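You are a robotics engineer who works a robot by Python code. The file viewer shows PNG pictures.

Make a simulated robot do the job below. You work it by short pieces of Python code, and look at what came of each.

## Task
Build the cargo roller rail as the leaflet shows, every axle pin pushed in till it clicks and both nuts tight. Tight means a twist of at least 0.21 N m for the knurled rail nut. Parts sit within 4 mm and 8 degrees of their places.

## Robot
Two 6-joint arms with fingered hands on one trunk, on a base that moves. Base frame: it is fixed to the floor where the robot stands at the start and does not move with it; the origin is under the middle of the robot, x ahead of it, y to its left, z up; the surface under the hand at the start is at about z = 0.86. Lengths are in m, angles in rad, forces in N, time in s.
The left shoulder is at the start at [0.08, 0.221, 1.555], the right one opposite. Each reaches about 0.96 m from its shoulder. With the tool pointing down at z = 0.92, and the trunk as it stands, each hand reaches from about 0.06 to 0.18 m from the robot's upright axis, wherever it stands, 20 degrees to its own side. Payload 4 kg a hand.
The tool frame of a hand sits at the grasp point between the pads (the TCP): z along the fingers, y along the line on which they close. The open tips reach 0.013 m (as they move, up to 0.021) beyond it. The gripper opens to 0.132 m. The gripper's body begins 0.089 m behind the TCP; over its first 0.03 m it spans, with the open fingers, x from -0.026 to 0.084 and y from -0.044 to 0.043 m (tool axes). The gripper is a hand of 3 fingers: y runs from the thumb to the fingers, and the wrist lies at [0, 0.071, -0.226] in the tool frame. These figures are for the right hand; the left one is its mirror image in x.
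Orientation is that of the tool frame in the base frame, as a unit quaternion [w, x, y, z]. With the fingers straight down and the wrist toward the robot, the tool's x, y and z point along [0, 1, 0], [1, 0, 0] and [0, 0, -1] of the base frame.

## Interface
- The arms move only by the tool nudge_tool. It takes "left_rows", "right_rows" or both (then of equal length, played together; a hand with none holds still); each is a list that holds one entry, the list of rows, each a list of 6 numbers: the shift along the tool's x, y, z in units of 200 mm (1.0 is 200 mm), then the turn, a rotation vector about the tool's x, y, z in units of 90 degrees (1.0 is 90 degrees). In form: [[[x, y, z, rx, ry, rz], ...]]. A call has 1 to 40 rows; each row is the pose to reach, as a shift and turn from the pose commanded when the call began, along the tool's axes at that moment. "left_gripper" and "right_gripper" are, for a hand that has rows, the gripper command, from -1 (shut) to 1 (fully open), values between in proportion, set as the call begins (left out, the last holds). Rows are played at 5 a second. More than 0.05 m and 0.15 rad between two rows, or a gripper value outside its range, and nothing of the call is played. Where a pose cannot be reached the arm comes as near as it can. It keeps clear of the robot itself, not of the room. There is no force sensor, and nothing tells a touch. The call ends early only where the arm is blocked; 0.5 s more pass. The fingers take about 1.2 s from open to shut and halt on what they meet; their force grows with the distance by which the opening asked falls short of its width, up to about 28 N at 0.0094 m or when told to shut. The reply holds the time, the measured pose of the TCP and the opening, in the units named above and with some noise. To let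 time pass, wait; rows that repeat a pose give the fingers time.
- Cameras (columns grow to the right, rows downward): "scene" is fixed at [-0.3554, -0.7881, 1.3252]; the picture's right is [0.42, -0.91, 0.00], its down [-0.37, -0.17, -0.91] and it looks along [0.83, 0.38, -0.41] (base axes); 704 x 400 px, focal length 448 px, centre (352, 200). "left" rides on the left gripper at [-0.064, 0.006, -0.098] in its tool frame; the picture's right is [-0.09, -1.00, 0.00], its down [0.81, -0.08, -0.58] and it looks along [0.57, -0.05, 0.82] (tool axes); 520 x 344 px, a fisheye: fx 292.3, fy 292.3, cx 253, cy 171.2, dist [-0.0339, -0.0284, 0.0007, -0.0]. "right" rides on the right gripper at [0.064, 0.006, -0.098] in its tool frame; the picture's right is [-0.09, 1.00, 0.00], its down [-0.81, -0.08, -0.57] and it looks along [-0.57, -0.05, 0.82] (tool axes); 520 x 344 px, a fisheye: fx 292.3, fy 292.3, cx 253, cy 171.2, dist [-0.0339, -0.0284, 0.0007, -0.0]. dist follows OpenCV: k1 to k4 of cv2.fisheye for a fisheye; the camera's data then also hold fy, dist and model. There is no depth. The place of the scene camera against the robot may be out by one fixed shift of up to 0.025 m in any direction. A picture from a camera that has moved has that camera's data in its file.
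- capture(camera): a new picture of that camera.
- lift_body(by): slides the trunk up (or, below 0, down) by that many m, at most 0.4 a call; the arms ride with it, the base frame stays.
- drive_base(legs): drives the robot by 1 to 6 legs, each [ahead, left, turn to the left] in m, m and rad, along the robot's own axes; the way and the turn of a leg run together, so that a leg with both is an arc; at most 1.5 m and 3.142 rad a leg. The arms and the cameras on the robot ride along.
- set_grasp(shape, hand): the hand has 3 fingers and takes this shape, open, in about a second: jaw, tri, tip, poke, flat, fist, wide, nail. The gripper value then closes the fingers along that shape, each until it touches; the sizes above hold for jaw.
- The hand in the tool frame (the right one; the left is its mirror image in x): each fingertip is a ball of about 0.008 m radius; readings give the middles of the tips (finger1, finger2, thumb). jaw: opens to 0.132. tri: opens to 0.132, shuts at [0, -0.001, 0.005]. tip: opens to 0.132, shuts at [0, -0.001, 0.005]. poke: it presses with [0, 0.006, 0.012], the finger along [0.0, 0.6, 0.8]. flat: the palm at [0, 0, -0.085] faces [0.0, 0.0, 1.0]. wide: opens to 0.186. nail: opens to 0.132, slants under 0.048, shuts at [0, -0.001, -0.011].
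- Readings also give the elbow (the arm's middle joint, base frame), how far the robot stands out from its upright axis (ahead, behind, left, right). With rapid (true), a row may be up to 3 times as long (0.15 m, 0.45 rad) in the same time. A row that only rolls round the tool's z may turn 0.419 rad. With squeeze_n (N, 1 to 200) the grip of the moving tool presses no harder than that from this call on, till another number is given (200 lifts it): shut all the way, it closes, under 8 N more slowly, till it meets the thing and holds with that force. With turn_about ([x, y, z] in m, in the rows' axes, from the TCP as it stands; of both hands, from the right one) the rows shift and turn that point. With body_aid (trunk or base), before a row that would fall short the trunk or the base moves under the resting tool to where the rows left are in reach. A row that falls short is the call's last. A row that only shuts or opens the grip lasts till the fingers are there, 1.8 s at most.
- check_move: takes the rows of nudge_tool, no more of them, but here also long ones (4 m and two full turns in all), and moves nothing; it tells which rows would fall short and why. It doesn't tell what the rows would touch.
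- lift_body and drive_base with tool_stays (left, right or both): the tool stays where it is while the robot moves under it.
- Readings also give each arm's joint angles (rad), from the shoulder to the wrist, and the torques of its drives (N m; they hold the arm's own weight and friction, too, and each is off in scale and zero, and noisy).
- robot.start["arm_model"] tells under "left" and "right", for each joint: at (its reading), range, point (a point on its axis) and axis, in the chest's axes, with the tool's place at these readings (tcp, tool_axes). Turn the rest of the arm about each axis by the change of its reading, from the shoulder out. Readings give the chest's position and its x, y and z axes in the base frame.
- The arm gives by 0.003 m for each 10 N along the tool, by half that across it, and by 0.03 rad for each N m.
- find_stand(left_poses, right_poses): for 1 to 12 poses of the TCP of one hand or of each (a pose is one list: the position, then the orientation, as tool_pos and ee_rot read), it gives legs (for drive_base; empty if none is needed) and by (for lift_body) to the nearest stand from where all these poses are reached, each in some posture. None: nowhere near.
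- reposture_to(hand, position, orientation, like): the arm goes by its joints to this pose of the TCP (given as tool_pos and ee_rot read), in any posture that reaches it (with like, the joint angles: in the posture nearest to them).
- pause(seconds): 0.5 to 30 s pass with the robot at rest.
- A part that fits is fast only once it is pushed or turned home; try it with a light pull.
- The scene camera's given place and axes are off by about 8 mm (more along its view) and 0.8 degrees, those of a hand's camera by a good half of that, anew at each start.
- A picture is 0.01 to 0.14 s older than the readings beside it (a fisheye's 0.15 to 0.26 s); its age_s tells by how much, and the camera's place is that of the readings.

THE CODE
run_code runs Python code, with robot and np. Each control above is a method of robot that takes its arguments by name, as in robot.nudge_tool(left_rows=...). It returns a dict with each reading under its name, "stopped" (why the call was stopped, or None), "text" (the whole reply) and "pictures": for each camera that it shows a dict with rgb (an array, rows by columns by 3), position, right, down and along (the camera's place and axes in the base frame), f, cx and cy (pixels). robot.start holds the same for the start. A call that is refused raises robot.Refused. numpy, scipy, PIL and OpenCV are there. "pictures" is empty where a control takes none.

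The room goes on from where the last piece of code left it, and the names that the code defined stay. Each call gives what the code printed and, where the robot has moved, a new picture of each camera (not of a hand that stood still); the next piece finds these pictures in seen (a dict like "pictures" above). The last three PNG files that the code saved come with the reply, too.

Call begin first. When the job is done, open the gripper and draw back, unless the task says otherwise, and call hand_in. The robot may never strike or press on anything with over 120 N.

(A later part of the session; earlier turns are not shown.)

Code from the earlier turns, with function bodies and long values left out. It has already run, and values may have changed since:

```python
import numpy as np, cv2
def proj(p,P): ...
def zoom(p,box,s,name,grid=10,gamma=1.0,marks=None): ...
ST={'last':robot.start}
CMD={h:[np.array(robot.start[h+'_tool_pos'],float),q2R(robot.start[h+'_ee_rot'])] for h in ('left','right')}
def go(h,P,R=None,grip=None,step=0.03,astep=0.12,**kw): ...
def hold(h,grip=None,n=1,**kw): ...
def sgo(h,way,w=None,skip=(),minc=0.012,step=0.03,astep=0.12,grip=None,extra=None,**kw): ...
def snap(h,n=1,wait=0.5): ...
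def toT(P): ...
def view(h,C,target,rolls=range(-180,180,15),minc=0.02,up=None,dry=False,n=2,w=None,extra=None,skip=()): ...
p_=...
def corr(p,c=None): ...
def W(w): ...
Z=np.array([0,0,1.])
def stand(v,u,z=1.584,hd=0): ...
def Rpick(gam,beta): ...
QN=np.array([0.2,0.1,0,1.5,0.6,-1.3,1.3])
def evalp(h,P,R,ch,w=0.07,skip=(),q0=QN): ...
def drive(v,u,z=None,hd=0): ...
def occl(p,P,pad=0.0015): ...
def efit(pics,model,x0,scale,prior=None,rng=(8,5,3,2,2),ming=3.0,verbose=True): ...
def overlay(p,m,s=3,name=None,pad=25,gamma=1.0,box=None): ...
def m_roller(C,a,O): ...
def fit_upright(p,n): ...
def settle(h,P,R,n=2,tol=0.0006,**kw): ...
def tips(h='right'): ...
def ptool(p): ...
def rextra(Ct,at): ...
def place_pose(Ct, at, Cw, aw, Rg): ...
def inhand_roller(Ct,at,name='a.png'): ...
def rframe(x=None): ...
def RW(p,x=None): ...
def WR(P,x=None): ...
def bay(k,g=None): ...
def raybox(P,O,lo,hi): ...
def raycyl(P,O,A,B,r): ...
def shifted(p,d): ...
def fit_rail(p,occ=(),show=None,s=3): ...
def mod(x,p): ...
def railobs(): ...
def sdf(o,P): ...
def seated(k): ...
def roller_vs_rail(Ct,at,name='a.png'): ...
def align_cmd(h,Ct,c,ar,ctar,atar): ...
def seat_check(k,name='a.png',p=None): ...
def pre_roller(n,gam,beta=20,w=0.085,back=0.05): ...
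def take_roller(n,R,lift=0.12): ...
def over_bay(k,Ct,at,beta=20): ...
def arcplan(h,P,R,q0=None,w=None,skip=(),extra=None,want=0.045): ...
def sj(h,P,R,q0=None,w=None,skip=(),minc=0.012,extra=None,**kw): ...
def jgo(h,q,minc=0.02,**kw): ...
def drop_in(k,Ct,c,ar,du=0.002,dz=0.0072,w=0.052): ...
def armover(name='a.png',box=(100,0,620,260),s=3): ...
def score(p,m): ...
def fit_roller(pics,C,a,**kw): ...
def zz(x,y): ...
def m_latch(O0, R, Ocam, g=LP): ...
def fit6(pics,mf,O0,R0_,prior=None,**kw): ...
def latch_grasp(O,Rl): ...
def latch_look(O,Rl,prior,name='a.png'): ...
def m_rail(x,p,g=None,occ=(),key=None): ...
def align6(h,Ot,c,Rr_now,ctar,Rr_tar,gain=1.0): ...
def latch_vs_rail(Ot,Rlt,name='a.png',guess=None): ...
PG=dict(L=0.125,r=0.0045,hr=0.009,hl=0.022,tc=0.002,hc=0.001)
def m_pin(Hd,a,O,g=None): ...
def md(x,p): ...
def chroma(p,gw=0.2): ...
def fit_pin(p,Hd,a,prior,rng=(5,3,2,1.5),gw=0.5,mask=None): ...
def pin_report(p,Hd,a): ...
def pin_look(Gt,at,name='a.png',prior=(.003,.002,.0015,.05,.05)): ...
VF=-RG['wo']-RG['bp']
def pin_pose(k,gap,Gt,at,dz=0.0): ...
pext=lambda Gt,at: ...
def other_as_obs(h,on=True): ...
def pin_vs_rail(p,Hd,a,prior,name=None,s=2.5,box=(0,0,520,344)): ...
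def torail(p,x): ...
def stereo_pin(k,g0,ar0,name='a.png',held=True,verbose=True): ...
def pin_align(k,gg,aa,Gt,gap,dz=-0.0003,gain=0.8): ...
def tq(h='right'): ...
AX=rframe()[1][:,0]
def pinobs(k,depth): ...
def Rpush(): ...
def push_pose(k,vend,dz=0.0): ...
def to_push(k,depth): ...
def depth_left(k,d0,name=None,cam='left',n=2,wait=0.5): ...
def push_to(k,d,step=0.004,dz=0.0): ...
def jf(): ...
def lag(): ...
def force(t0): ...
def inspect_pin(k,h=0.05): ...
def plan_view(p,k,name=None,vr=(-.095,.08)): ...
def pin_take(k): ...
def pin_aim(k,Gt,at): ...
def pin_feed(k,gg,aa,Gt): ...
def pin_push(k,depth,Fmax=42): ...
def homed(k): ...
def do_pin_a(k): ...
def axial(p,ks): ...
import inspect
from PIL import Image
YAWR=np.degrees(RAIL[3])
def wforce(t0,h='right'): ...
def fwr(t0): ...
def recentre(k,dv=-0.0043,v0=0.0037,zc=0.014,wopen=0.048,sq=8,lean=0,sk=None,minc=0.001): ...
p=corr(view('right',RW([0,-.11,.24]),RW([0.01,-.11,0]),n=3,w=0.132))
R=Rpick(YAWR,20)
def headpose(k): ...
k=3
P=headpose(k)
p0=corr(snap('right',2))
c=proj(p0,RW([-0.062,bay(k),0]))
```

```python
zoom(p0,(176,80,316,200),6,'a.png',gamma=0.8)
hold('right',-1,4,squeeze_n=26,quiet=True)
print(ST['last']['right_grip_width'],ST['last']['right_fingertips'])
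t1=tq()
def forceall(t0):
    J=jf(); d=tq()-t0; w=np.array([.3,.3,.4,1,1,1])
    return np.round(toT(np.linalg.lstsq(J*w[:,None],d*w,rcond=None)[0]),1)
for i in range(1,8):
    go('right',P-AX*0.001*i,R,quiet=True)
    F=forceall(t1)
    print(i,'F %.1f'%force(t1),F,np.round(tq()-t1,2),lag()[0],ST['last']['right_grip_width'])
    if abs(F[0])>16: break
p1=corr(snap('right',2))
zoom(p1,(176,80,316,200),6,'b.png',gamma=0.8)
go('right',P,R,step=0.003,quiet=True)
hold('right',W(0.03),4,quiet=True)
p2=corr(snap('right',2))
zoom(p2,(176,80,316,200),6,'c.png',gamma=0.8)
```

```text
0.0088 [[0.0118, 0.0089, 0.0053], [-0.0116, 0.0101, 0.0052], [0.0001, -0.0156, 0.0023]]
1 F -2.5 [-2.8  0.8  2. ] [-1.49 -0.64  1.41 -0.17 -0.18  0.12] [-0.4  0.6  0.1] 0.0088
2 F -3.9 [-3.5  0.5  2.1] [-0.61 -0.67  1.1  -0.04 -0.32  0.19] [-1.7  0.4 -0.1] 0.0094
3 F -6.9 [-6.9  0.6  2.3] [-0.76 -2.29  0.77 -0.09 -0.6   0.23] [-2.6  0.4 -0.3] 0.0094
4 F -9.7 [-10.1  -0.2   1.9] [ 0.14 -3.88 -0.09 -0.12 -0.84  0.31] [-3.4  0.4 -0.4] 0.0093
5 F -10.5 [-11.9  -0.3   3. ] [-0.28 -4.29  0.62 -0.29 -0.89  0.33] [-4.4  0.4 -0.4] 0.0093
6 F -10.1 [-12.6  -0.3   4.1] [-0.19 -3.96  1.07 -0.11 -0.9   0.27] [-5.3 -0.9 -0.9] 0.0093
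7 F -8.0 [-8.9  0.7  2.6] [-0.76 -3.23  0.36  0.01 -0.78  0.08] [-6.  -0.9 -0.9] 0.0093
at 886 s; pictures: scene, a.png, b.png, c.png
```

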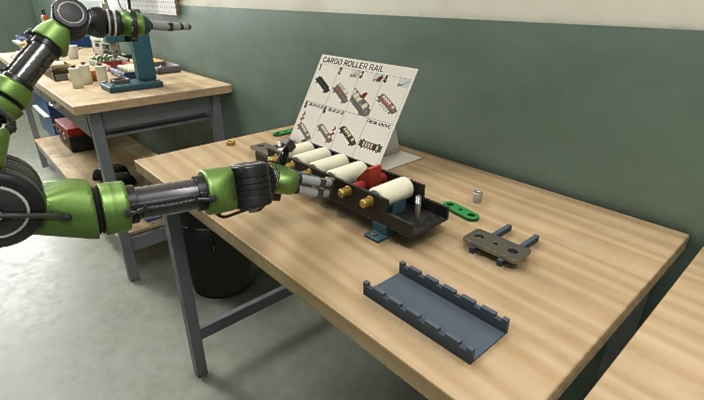

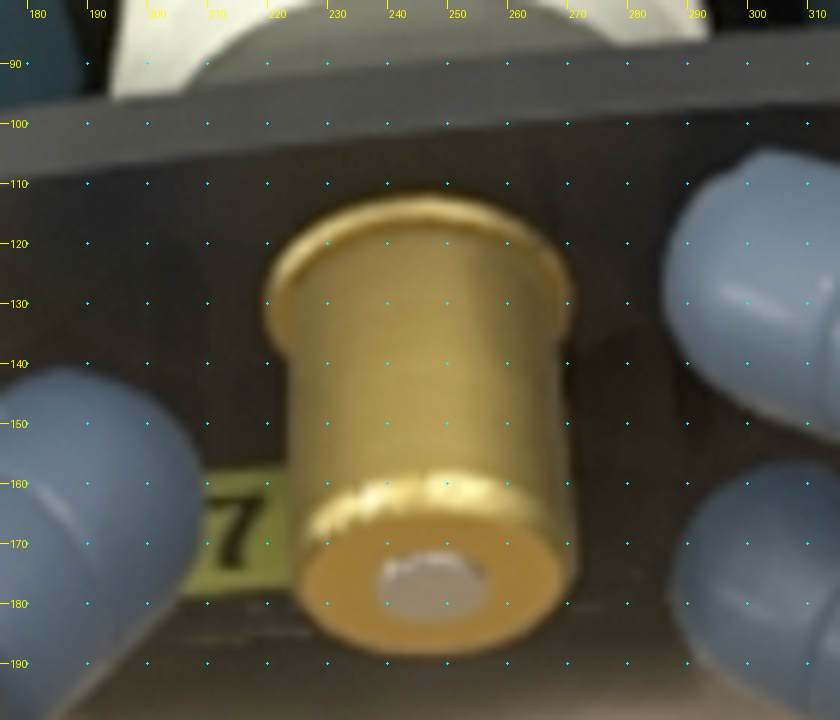

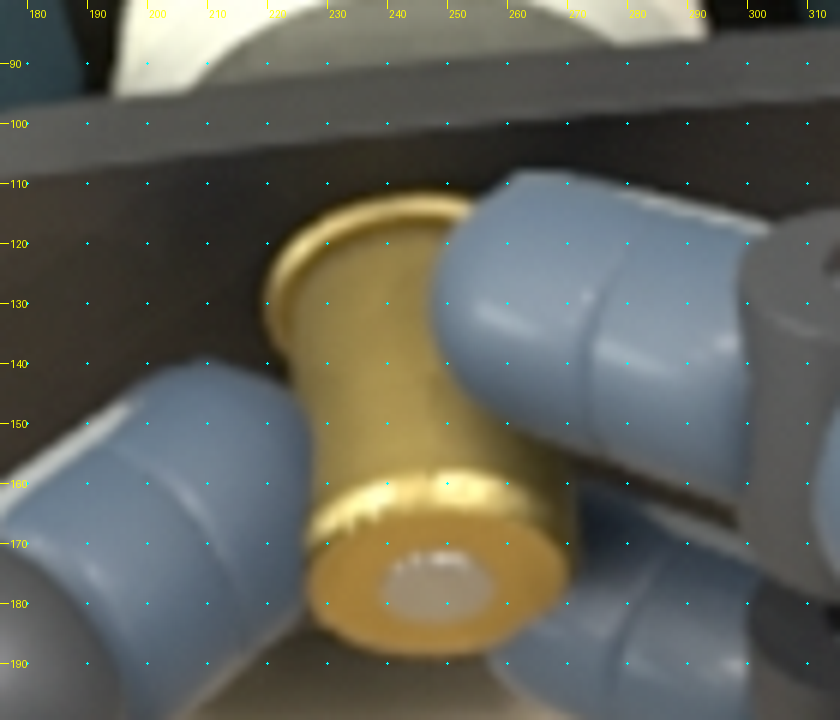

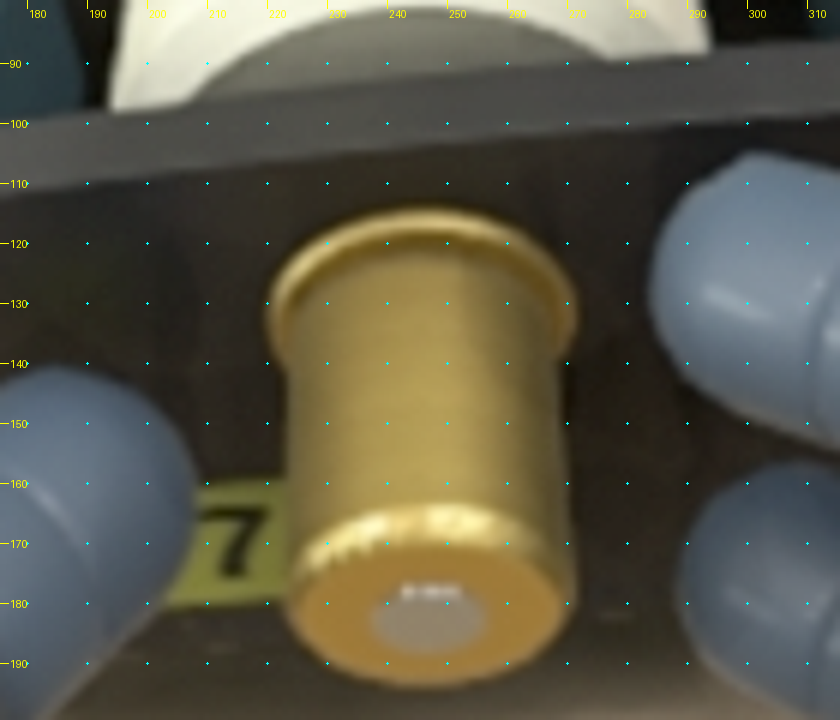

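```python
sgo('right',[(P-AX*0.04,R),(P-AX*0.05+Z*0.08,R)],w=0.03,skip=('H%d'%k,'P%d'%k),minc=0.002,step=0.02,quiet=True)
hold('right',1,3,quiet=True)
p=corr(view('right',RW([-0.062,bay(3),.165]),RW([-0.060,bay(3),0]),n=4,w=0.132,minc=0.012))
c=proj(p,RW([-0.062,bay(3),0]))[0]
zoom(p,(int(c[0])-150,int(c[1])-40,int(c[0])+150,int(c[1])+60),5,'a.png',gamma=0.7)
```

```text
clear right [('fw', (0.024, 0, 0)), ('H2', (0.028, 0, 20)), ('H4', (0.028, 0, 3)), ('fwl', (0.029, 0, 18))] n 7 ikerr 0.0000 margin 0.62 q [ 0.16 -0.22  1.94  1.13 -0.98  0.62]
Traceback (most recent call last):
  File "code110", line 3, in <module>
    p=corr(view('right',RW([-0.062,bay(3),.165]),RW([-0.060,bay(3),0]),n=4,w=0.132,minc=0.012))
           ~~~~^^^^^^^^^^^^^^^^^^^^^^^^^^^^^^^^^^^^^^^^^^^^^^^^^^^^^^^^^^^^^^^^^^^^^^^^^^^^^^^
RuntimeError: no view
at 890 s; pictures: scene, right
```

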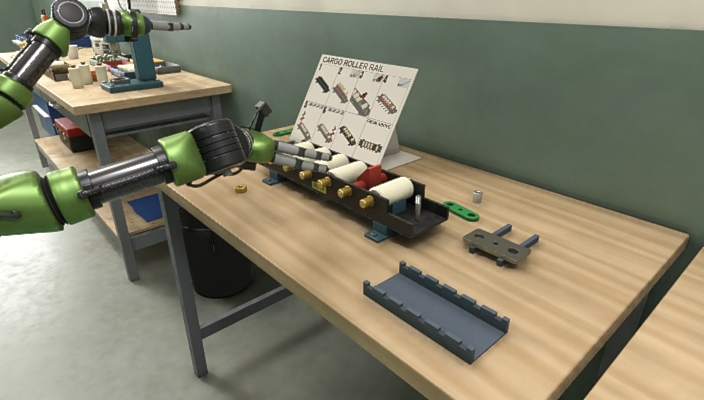

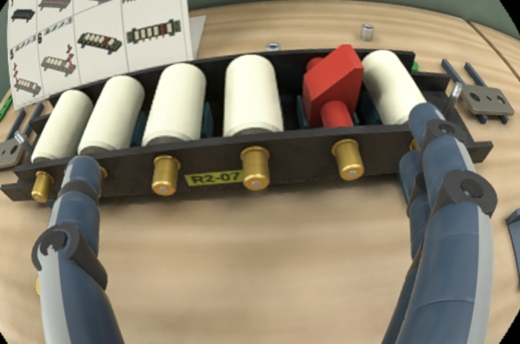

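```python
def camto(h,C,R):
    cl=np.array([0.064 if h=='right' else -0.064,0.006,-0.098])
    return C-R@cl
def headview(k,hh=0.15,beta=35):
    R=Rpick(YAWR,beta); P=camto('right',RW([-0.061,bay(k),hh]),R)
    return P,R
hold('right',W(0.04),3,quiet=True)
P1,R1=headview(3)
sgo('right',[(P1+Z*0.03,R1),(P1,R1)],w=0.04,minc=0.008)
p=corr(snap('right',4))
c=proj(p,RW([-0.062,bay(3),0]))[0];print(c)
zoom(p,(int(c[0])-160,int(c[1])-40,int(c[0])+160,int(c[1])+60),5,'a.png',gamma=0.7)
zoom(p,(int(c[0])-40,int(c[1])-30,int(c[0])+40,int(c[1])+55),10,'b.png',gamma=0.7)
```

```text
clear right [('R3', (0.005, 4, 9)), ('latch', (0.01, 4, 3)), ('fw', (0.019, 4, 12)), ('R2', (0.019, 4, 18))] n 5 ikerr 0.0000 margin 0.67 q [ 0.1   0.15  1.58  0.93 -1.06  0.92]
Traceback (most recent call last):
  File "code111", line 9, in <module>
    sgo('right',[(P1+Z*0.03,R1),(P1,R1)],w=0.04,minc=0.008)
    ~~~^^^^^^^^^^^^^^^^^^^^^^^^^^^^^^^^^^^^^^^^^^^^^^^^^^^^
RuntimeError: too close or infeasible 0.005
at 892 s; pictures: scene, right
```

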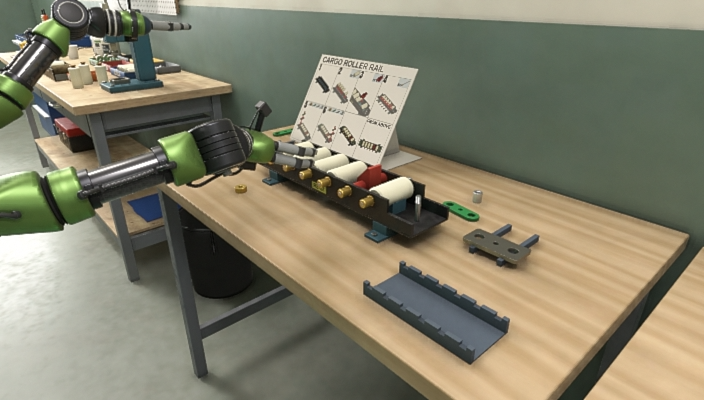

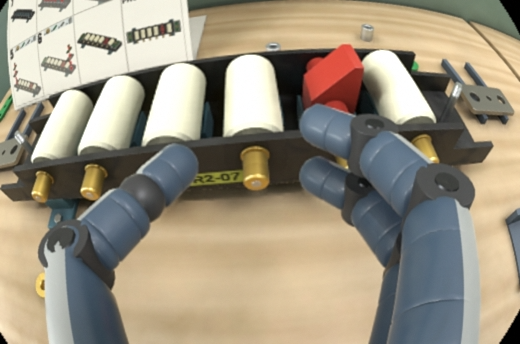

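```python
P1,R1=headview(3,0.158)
sgo('right',[(P1+Z*0.03,R1),(P1,R1)],w=0.04,minc=0.008)
p=corr(snap('right',4))
c=proj(p,RW([-0.062,bay(3),0]))[0];print(c)
zoom(p,(int(c[0])-40,int(c[1])-30,int(c[0])+40,int(c[1])+55),10,'b.png',gamma=0.7)
P2,R2=headview(2,0.158)
sgo('right',[(P2,R2)],w=0.04,minc=0.008)
p_=corr(snap('right',4))
c=proj(p_,RW([-0.062,bay(2),0]))[0];print(c)
zoom(p_,(int(c[0])-40,int(c[1])-30,int(c[0])+40,int(c[1])+55),10,'a.png',gamma=0.7)
```

```text
clear right [('R3', (0.011, 4, 9)), ('latch', (0.013, 4, 12)), ('fw', (0.026, 4, 12)), ('R2', (0.026, 4, 18))] n 5 ikerr 0.0000 margin 0.67 q [ 0.1   0.15  1.6   0.92 -1.08  0.94]
right t894 P [ 0.5069 -0.3679  0.9823] err mm [0.2 0.2 0.5] deg [-0.2 -0.1 -0.2] w 0.0405 q [ 0.09  0.13  1.63  0.92 -1.08  0.94]
[271.4949 282.6117]
clear right [('R3', (0.005, 0, 9)), ('R2', (0.011, 2, 9)), ('P3', (0.024, 0, 9)), ('fw', (0.026, 0, 12))] n 3 ikerr 0.0000 margin 0.95 q [-0.06  0.14  1.61  0.83 -0.96  1.06]
Traceback (most recent call last):
  File "code112", line 7, in <module>
    sgo('right',[(P2,R2)],w=0.04,minc=0.008)
    ~~~^^^^^^^^^^^^^^^^^^^^^^^^^^^^^^^^^^^^^
RuntimeError: too close or infeasible 0.005
at 894 s; pictures: scene, right, b.png
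```

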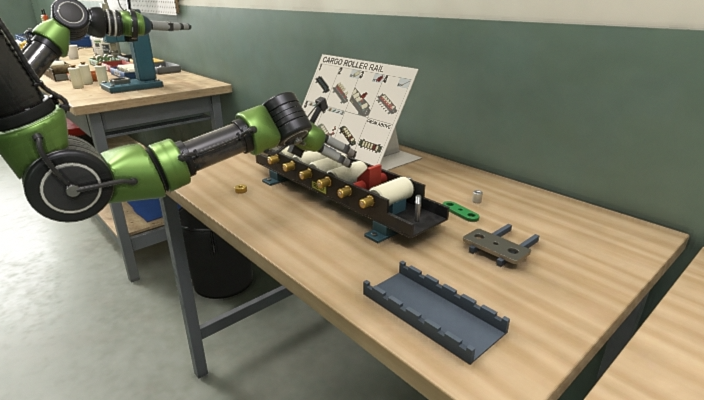

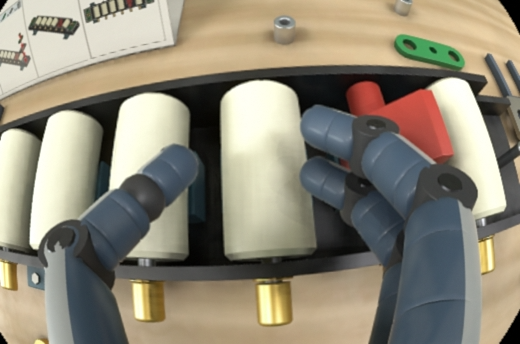

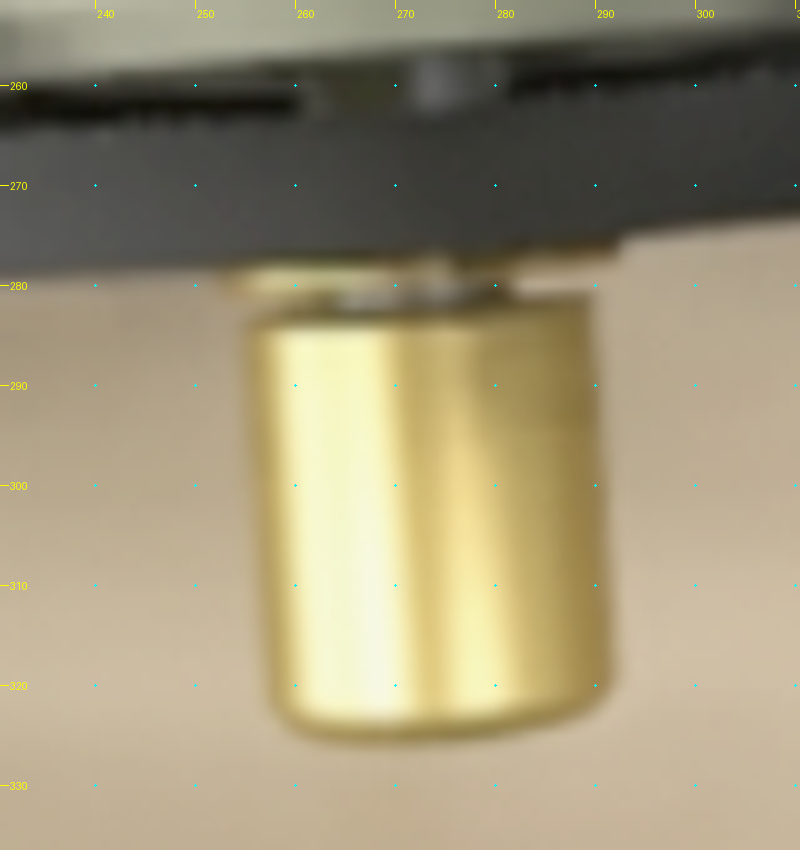

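```python
import cv2
R=Rpick(YAWR,20); k=3; P=headpose(k)
sgo('right',[(P1+Z*0.02,R1),(P-AX*0.05+Z*0.08,R)],w=0.04,minc=0.008,quiet=True)
hold('right',W(0.03),2,quiet=True)
sgo('right',[(P-AX*0.04,R),(P,R)],w=0.03,skip=('H%d'%k,'P%d'%k),minc=0.002,step=0.015,quiet=True)
hold('right',-1,4,squeeze_n=26,quiet=True)
def gray(p): return cv2.cvtColor(p['rgb'],cv2.COLOR_RGB2GRAY).astype(np.float32)
def track(a,b,box,r=14):
    x0,y0,x1,y1=box; s=4
    A=cv2.resize(gray(a),None,fx=s,fy=s,interpolation=cv2.INTER_CUBIC);B=cv2.resize(gray(b),None,fx=s,fy=s,interpolation=cv2.INTER_CUBIC)
    m=cv2.matchTemplate(B[(y0-r)*s:(y1+r)*s,(x0-r)*s:(x1+r)*s],A[y0*s:y1*s,x0*s:x1*s],cv2.TM_CCOEFF_NORMED)
    i,j=np.unravel_index(m.argmax(),m.shape); return np.array([j/s-r,i/s-r])
pa=corr(snap('right',2)); t1=tq(); ch0=np.array(ST['last']['chest position'])
zoom(pa,(176,80,316,200),6,'a.png',gamma=0.8)
LOG=[]
def logstep(d):
    go('right',P+AX*d,R,quiet=True)
    q=corr(snap('right',1,wait=0.5)); 
    hd=track(pa,q,(232,160,262,194)); wl=track(pa,q,(150,85,240,112))
    print('%.1f F %.1f'%(d*1000,force(t1)),forceall(t1),'lag',lag()[0],'head px',hd,'wall px',wl,'chest',np.round(toT(np.array(ST['last']['chest position'])-ch0)*1000,1))
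    LOG.append((d,force(t1),hd,wl,q['id']))
    return force(t1),q
for i in range(1,15):
    F,q=logstep(0.001*i)
    if F>27: break
zoom(q,(176,80,316,200),6,'b.png',gamma=0.8)
```

```text
clear right [('latch', (0.019, 0, 10)), ('R3', (0.029, 0, 9)), ('fw', (0.036, 1, 9)), ('R2', (0.043, 0, 18))] n 5 ikerr 0.0000 margin 0.62 q [ 0.16 -0.22  1.94  1.13 -0.97  0.61]
clear right [('fw', (0.004, 8, 0)), ('fwl', (0.012, 8, 18)), ('R3', (0.015, 8, 0)), ('H2', (0.016, 8, 21))] n 9 ikerr 0.0000 margin 0.67 q [ 0.14 -0.07  1.57  1.29 -0.87  0.36]
1.0 F 2.7 [4.  0.7 0.6] lag [-0.6  0.2 -0.4] head px [0.25 0.5 ] wall px [-0.25  0.5 ] chest [ 0.3 -0.7 -1.2]
2.0 F 5.0 [ 5.1 -0.2  0.7] lag [ 0.4  0.3 -0.4] head px [0.   0.25] wall px [-0.5  0.5] chest [-0.1 -0.6 -1.2]
3.0 F 7.1 [7.  0.3 1.6] lag [ 1.4  0.3 -0.4] head px [0.  0.5] wall px [-0.5  0.5] chest [-1.4 -0.3 -0.4]
4.0 F 8.1 [8.7 0.1 0.6] lag [ 2.4  0.2 -0.4] head px [0.  0.5] wall px [-0.5  0.5] chest [-1.4 -0.3 -0.4]
5.0 F 9.8 [11.7  0.6 -0.1] lag [ 3.3  0.3 -0.4] head px [-0.25  0.75] wall px [-0.75  0.75] chest [-1.2 -1.8 -1.5]
6.0 F 10.2 [11.7  0.7  2. ] lag [ 4.2  0.3 -0.3] head px [-0.25  1.  ] wall px [-0.75  0.75] chest [-1.7 -1.9 -1.5]
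7.0 F 11.0 [13.7  1.   0.9] lag [ 5.2  0.2 -0.3] head px [-0.25  1.  ] wall px [-0.75  1.  ] chest [-1.7 -1.9 -1.5]
8.0 F 13.1 [15.6  1.2  1.6] lag [ 6.   0.3 -0.3] head px [-0.25  1.25] wall px [-0.75  1.  ] chest [-3.9 -1.  -0.5]
9.0 F 16.6 [18.4  1.2  0.8] lag [7.3 0.9 1. ] head px [-0.5  1.5] wall px [-1.25  1.25] chest [-3.1 -0.5 -0.5]
10.0 F 15.6 [17.8  1.3  1.6] lag [8.2 0.8 1.1] head px [-0.5  1.5] wall px [-1.25  1.25] chest [-3.3 -0.7 -0.5]
11.0 F 17.6 [22.2  1.7  1. ] lag [9.1 0.6 1.1] head px [-0.25  1.75] wall px [-1.   1.5] chest [-4.  -1.3 -0.5]
12.0 F 16.4 [22.1  2.4  1.3] lag [10.1  0.6  1.1] head px [-0.25  1.75] wall px [-1.   1.5] chest [-4.  -1.3 -0.5]
13.0 F 18.2 [25.8  2.9  0.8] lag [11.   0.7  1.1] head px [-0.25  2.25] wall px [-1.   1.5] chest [-4.5 -1.4 -0.5]
14.0 F 22.5 [26.9  1.9  1.4] lag [11.8  0.8  1.2] head px [-0.75  2.5 ] wall px [-1.25  1.75] chest [-5.5 -1.6 -1.8]
at 915 s; pictures: scene, right, left, a.png, b.png
```

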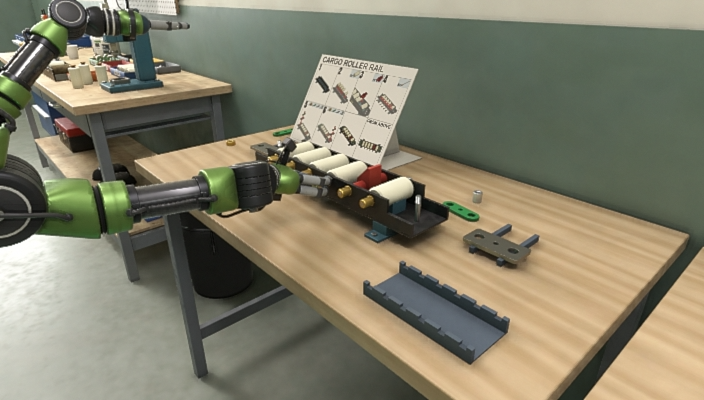

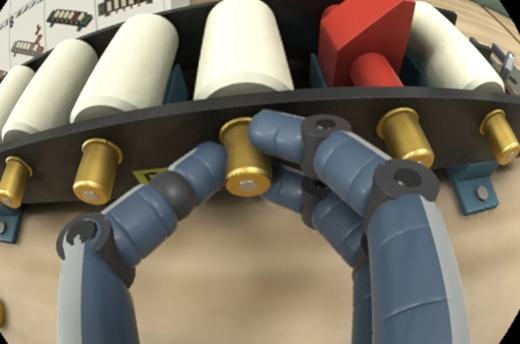

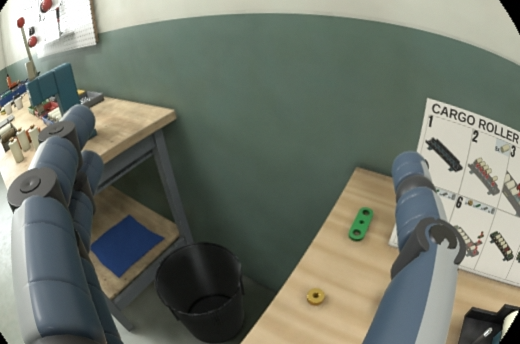

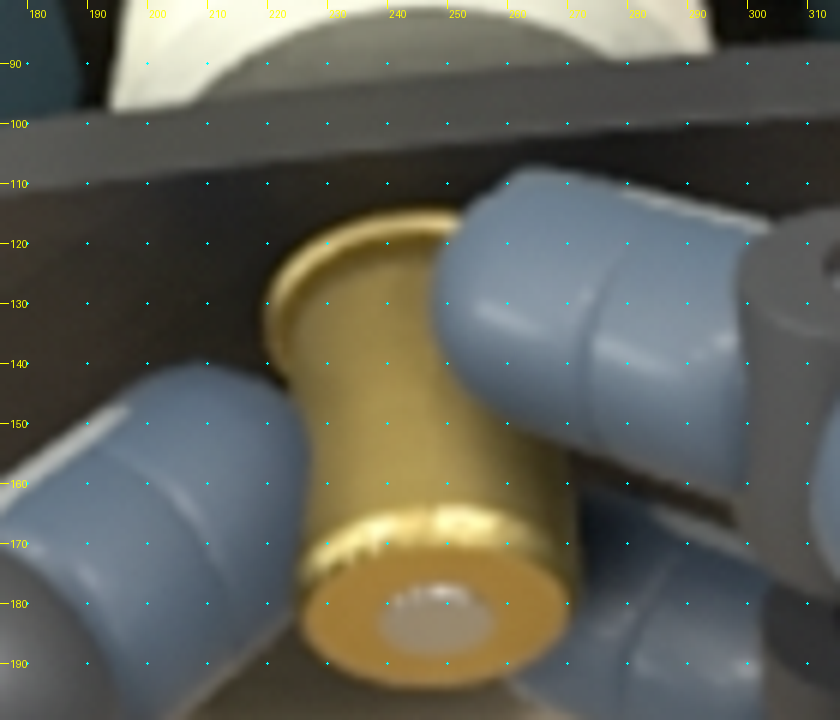

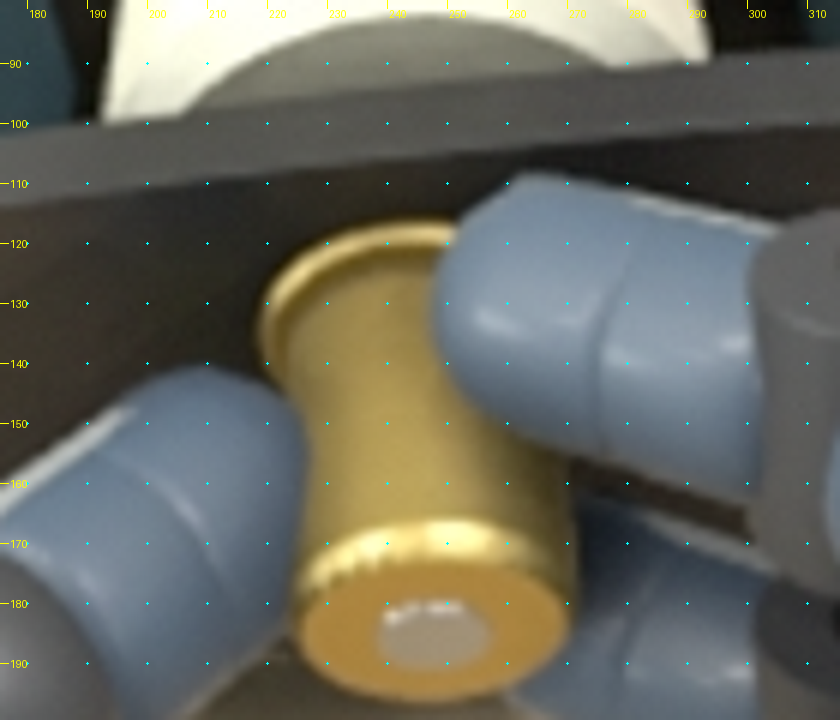

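```python
go('right',P+AX*0.001,R,step=0.003,quiet=True)
print(force(t1))
hold('right',W(0.03),4,quiet=True)
sgo('right',[(P-AX*0.04,R),(P-AX*0.05+Z*0.08,R)],w=0.03,skip=('H%d'%k,'P%d'%k),minc=0.002,step=0.02,quiet=True)
hold('right',W(0.04),2,quiet=True)
ims=[]
def headpic(k,hh=0.158):
    P1,R1=headview(k,hh+(0.022 if k==4 else 0.004 if k==5 else 0))
    Pn,Rn=CMD['right']; zt=max(Pn[2],P1[2])+0.03
    sgo('right',[(np.r_[Pn[:2],zt],R1),(np.r_[P1[:2],zt],R1),(P1,R1)],w=0.04,minc=0.006,quiet=True)
    p=corr(snap('right',4))
    c=proj(p,RW([-0.062,bay(k),0]))[0]
    x,y=int(c[0]),int(c[1])
    im=Image.fromarray(p['rgb'][y-25:y+52,x-30:x+30]).resize((480,616),Image.BICUBIC)
    return im,p
HP={}
for kk in (3,2,1):
    im,HP[kk]=headpic(kk); ims.append(im)
M=Image.new('RGB',(480*3,616))
for i,im in enumerate(ims): M.paste(im,(480*i,0))
M.save('a.png')
```

```text
1.2618681112369183
clear right [('fw', (0.016, 0, 0)), ('fwl', (0.023, 0, 18)), ('H2', (0.023, 0, 21)), ('H4', (0.023, 0, 3))] n 8 ikerr 0.0000 margin 0.63 q [ 0.16 -0.22  1.94  1.13 -0.98  0.62]
clear right [('R3', (0.011, 9, 9)), ('latch', (0.013, 9, 12)), ('fw', (0.026, 9, 12)), ('R2', (0.026, 9, 18))] n 10 ikerr 0.0000 margin 0.48 q [ 0.1   0.15  1.6   0.92 -1.08  0.94]
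clear right [('R2', (0.011, 4, 9)), ('R3', (0.025, 4, 12)), ('fw', (0.026, 4, 12)), ('R1', (0.026, 4, 18))] n 5 ikerr 0.0000 margin 0.88 q [-0.06  0.15  1.61  0.83 -0.96  1.06]
clear right [('R1', (0.011, 4, 9)), ('R2', (0.025, 4, 12)), ('fw', (0.026, 4, 12)), ('R0', (0.026, 4, 18))] n 5 ikerr 0.0000 margin 0.88 q [-0.22  0.17  1.57  0.72 -0.85  1.19]
at 929 s; pictures: scene, right, left, a.png
```

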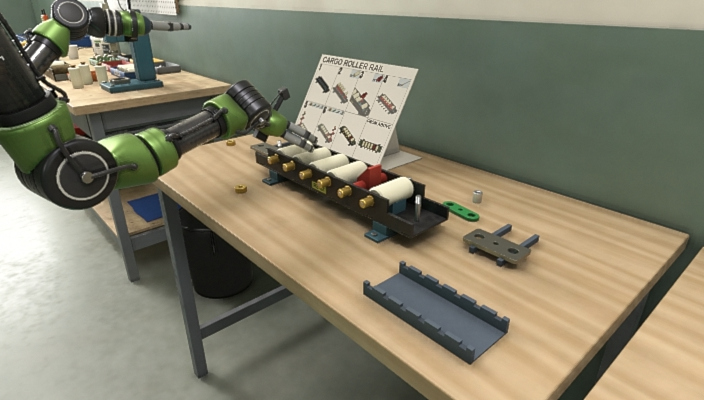

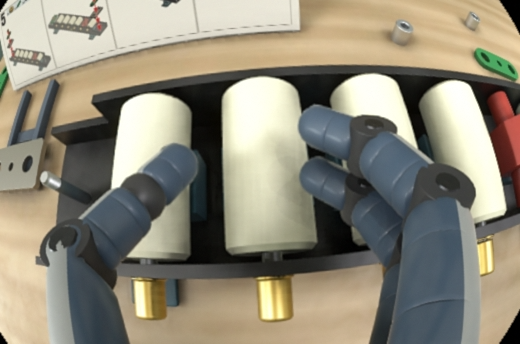

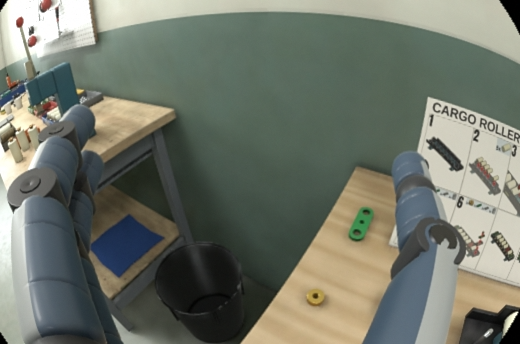

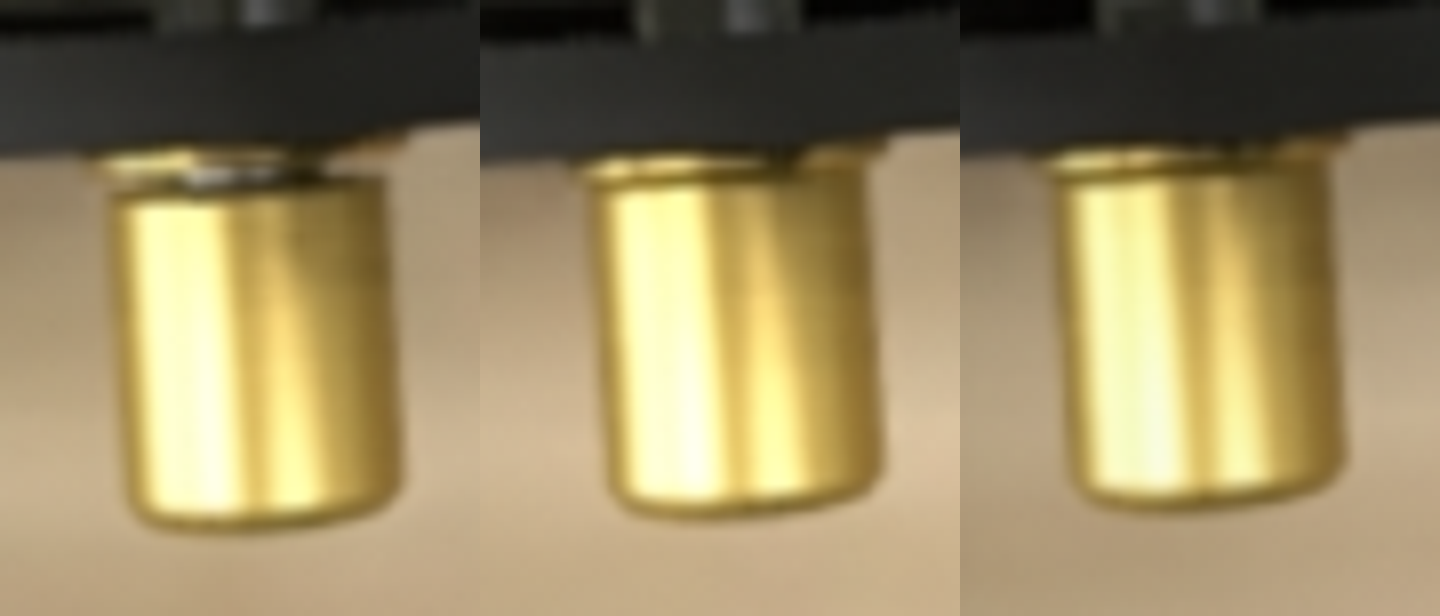

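```python
go('right',CMD['right'][0]+Z*0.03,quiet=True)
hold('right',W(0.0),3,squeeze_n=15,quiet=True)
tp=np.array(ST['last']['right_fingertips']); print(tp)
RP=Rpick(YAWR,68)
def pp_(k,vend): return RW([vend-0.008,bay(k),0])-RP@tp[0]
k=3
Pa=pp_(k,-0.0816-0.006)
sj('right',Pa+Z*0.07-AX*0.01,RP,q0=QN,w=0.0,minc=0.012)
sgo('right',[(Pa,RP)],w=0.0,minc=0.002,step=0.015)
pa=corr(snap('right',2))
c=proj(pa,RW([-0.07,bay(k),0]))[0];print(c)
BX=(int(c[0])-50,int(c[1])-60,int(c[0])+70,int(c[1])+60)
zoom(pa,BX,7,'a.png',gamma=0.8)
```

```text
[[ 0.012   0.0044  0.0031]
 [-0.0124  0.0042  0.0041]
 [-0.0004 -0.0005  0.0015]]
clear right [('R1', (0.052, 0, 9)), ('R2', (0.056, 1, 9)), ('H3', (0.056, 4, 0)), ('fw', (0.057, 0, 9))] n 5 ikerr 0.0000 margin 0.32 q [ 0.1   0.21  1.82  0.74 -1.69  1.55]
right t934 P [ 0.4137 -0.3288  1.0006] err mm [-0.6 -0.2 -0.3] deg [ 0.  -0.3  0.1] w 0.0 q [ 0.1   0.19  1.85  0.74 -1.69  1.56]
clear right [('H3', (0.006, 4, 0)), ('P3', (0.028, 4, 0)), ('fw', (0.029, 4, 0)), ('fwl', (0.03, 4, 0))] n 5 ikerr 0.0000 margin 0.35 q [ 0.09  0.19  1.64  0.73 -1.53  1.42]
right t935 P [ 0.4231 -0.3332  0.932 ] err mm [-0.3 -0.5  1.1] deg [0.2 0.  0.1] w 0.0 q [ 0.1   0.17  1.66  0.73 -1.54  1.42]
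[250.4161  67.3454]
at 936 s; pictures: scene, right, a.png
```

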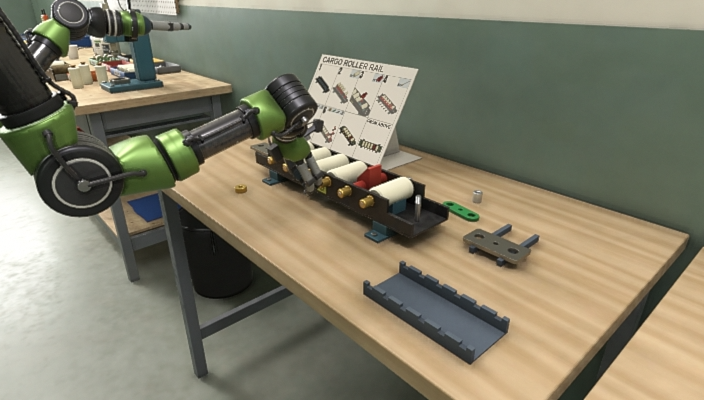

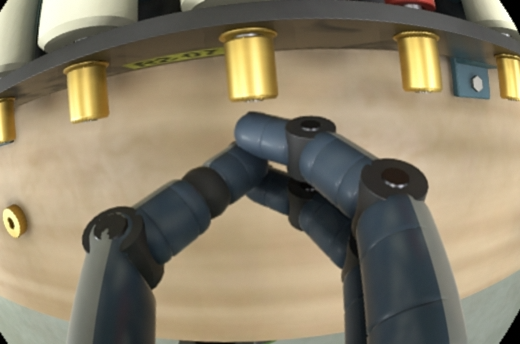

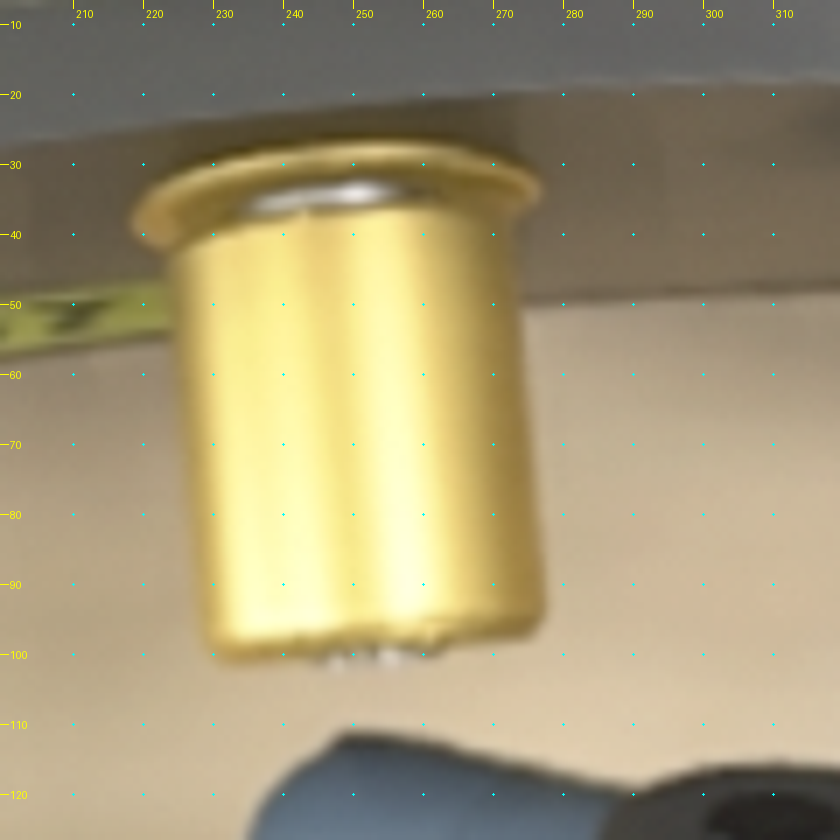

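```python
t1=tq(); strip=[]
for i in range(1,22):
    d=0.0015*i
    go('right',Pa+AX*d,RP,quiet=True)
    q=corr(snap('right',1,wait=0.5))
    c=proj(q,RW([-0.07,bay(k),0]))[0]; x,y=int(c[0]),int(c[1])
    strip.append(q['rgb'][y-50:y+55,x-36:x+36])
    F=forceall(t1)
    print('%.1f F %.1f'%(d*1000,force(t1)),F,'lag',lag()[0])
    if F[0]>36 or force(t1)>40: break
go('right',Pa,RP,step=0.004,quiet=True)
q=corr(snap('right',2,wait=0.5)); zoom(q,BX,7,'b.png',gamma=0.8)
n=len(strip); cols=7
M=Image.new('RGB',(216*cols,315*((n+cols-1)//cols)))
for i,s in enumerate(strip): M.paste(Image.fromarray(s).resize((216,315),Image.BICUBIC),(216*(i%cols),315*(i//cols)))
M.save('a.png')
```

```text
1.5 F -0.0 [-0.4 -0.3  0.8] lag [ 0.  -1.1 -0.1]
3.0 F 0.4 [ 0.6  0.7 -0.6] lag [ 0.7 -0.  -0.4]
4.5 F 1.2 [0.9 0.  1.6] lag [ 0.3 -0.3 -0.1]
6.0 F 6.6 [ 5.9 -0.4  2.1] lag [ 1.6 -0.3 -0. ]
7.5 F 7.1 [6.9 0.5 0.9] lag [ 3.1 -0.6 -0. ]
9.0 F 10.1 [10.1  0.8 -0.1] lag [3.5 0.1 0.4]
10.5 F 11.8 [11.6  0.7  0.1] lag [ 3.6 -0.2 -0.3]
12.0 F 15.2 [15.2  0.8  0.4] lag [ 5.   0.  -0.2]
13.5 F 19.9 [20.5  2.  -1.3] lag [ 6.4 -0.  -0.2]
15.0 F 22.6 [23.3  2.2 -0.8] lag [ 7.9  0.1 -0.1]
16.5 F 24.7 [25.2  2.  -1.2] lag [10.1  1.4  2.6]
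18.0 F 29.8 [31.   3.  -2.1] lag [11.5  1.3  2.7]
19.5 F 31.5 [32.2  2.4 -1.5] lag [13.   1.6  2.9]
21.0 F 34.6 [36.2  3.4 -3.2] lag [14.4  1.8  3. ]
at 963 s; pictures: scene, b.png, a.png
```

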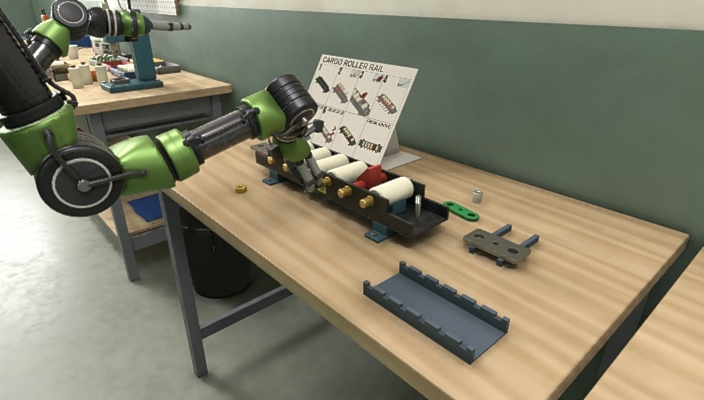

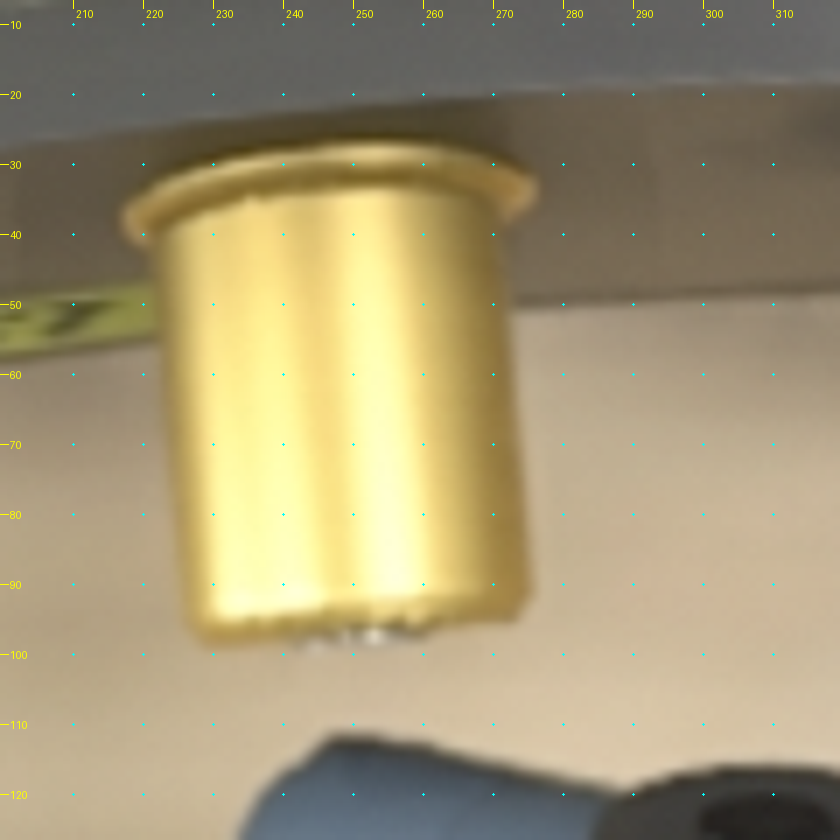

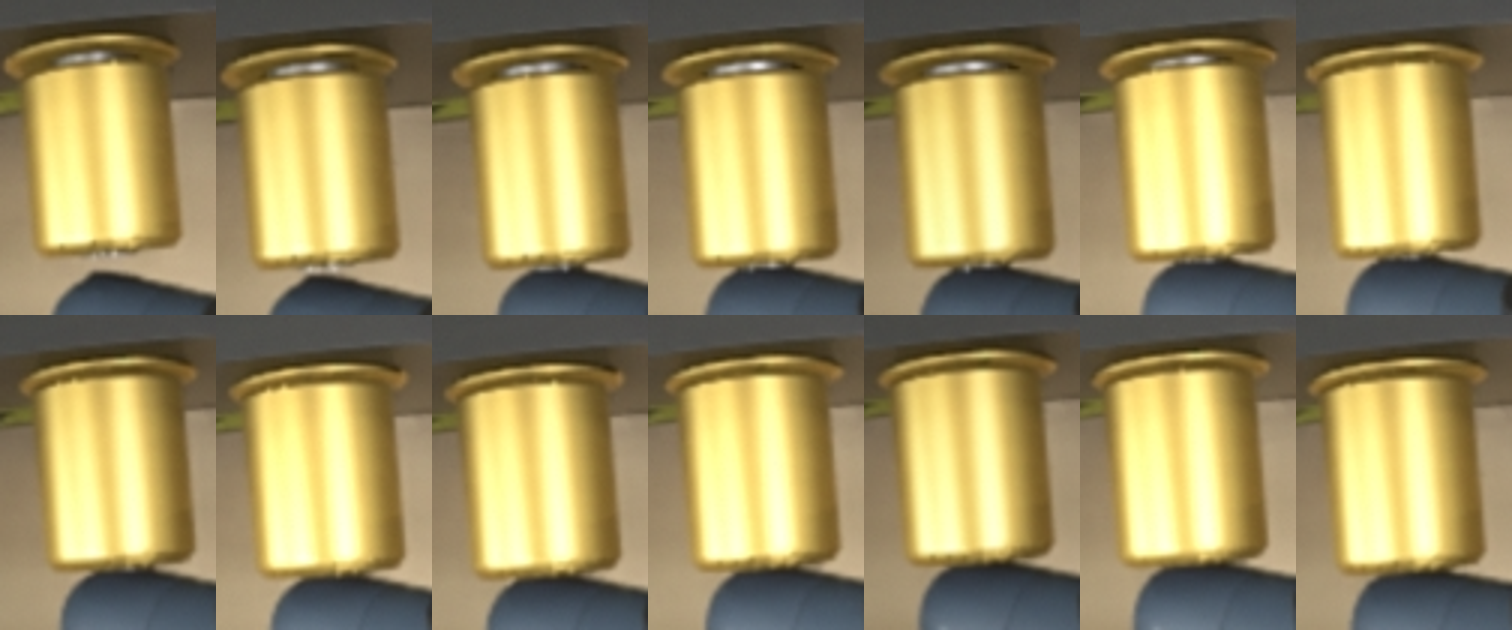

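```python
ims=[]
go('right',Pa-AX*0.012,RP,quiet=True)
for kk in (4,5,0):
    Pk=pp_(kk,-0.0816-0.018)
    sgo('right',[(Pk,RP)],w=0.0,minc=0.008,quiet=True)
    q=corr(snap('right',2,wait=0.5))
    c=proj(q,RW([-0.07,bay(kk),0]))[0]; x,y=int(c[0]),int(c[1]); print(c)
    ims.append(Image.fromarray(q['rgb'][0:90,x-45:x+45]).resize((450,450),Image.BICUBIC))
M=Image.new('RGB',(1350,450))
for i,s in enumerate(ims): M.paste(s,(450*i,0))
M.save('a.png')
go('right',CMD['right'][0]+Z*0.1,RP,quiet=True)
```

```text
clear right [('H4', (0.018, 2, 0)), ('H3', (0.023, 0, 0)), ('P4', (0.04, 2, 0)), ('fw', (0.041, 2, 0))] n 3 ikerr 0.0000 margin 0.37 q [ 0.25  0.18  1.65  0.77 -1.64  1.31]
[245.9678  31.7178]
clear right [('H5', (0.018, 2, 0)), ('H4', (0.023, 0, 0)), ('P5', (0.04, 2, 0)), ('fw', (0.041, 2, 0))] n 3 ikerr 0.0000 margin 0.28 q [ 0.39  0.24  1.57  0.79 -1.72  1.2 ]
[246.3019  34.517 ]
clear right [('H0', (0.018, 11, 0)), ('H1', (0.018, 9, 0)), ('H2', (0.018, 6, 0)), ('H3', (0.018, 4, 0))] n 12 ikerr 0.0000 margin 0.32 q [-0.36  0.22  1.59  0.56 -1.26  1.77]
[247.9987  32.1822]
at 972 s; pictures: scene, right, a.png
```

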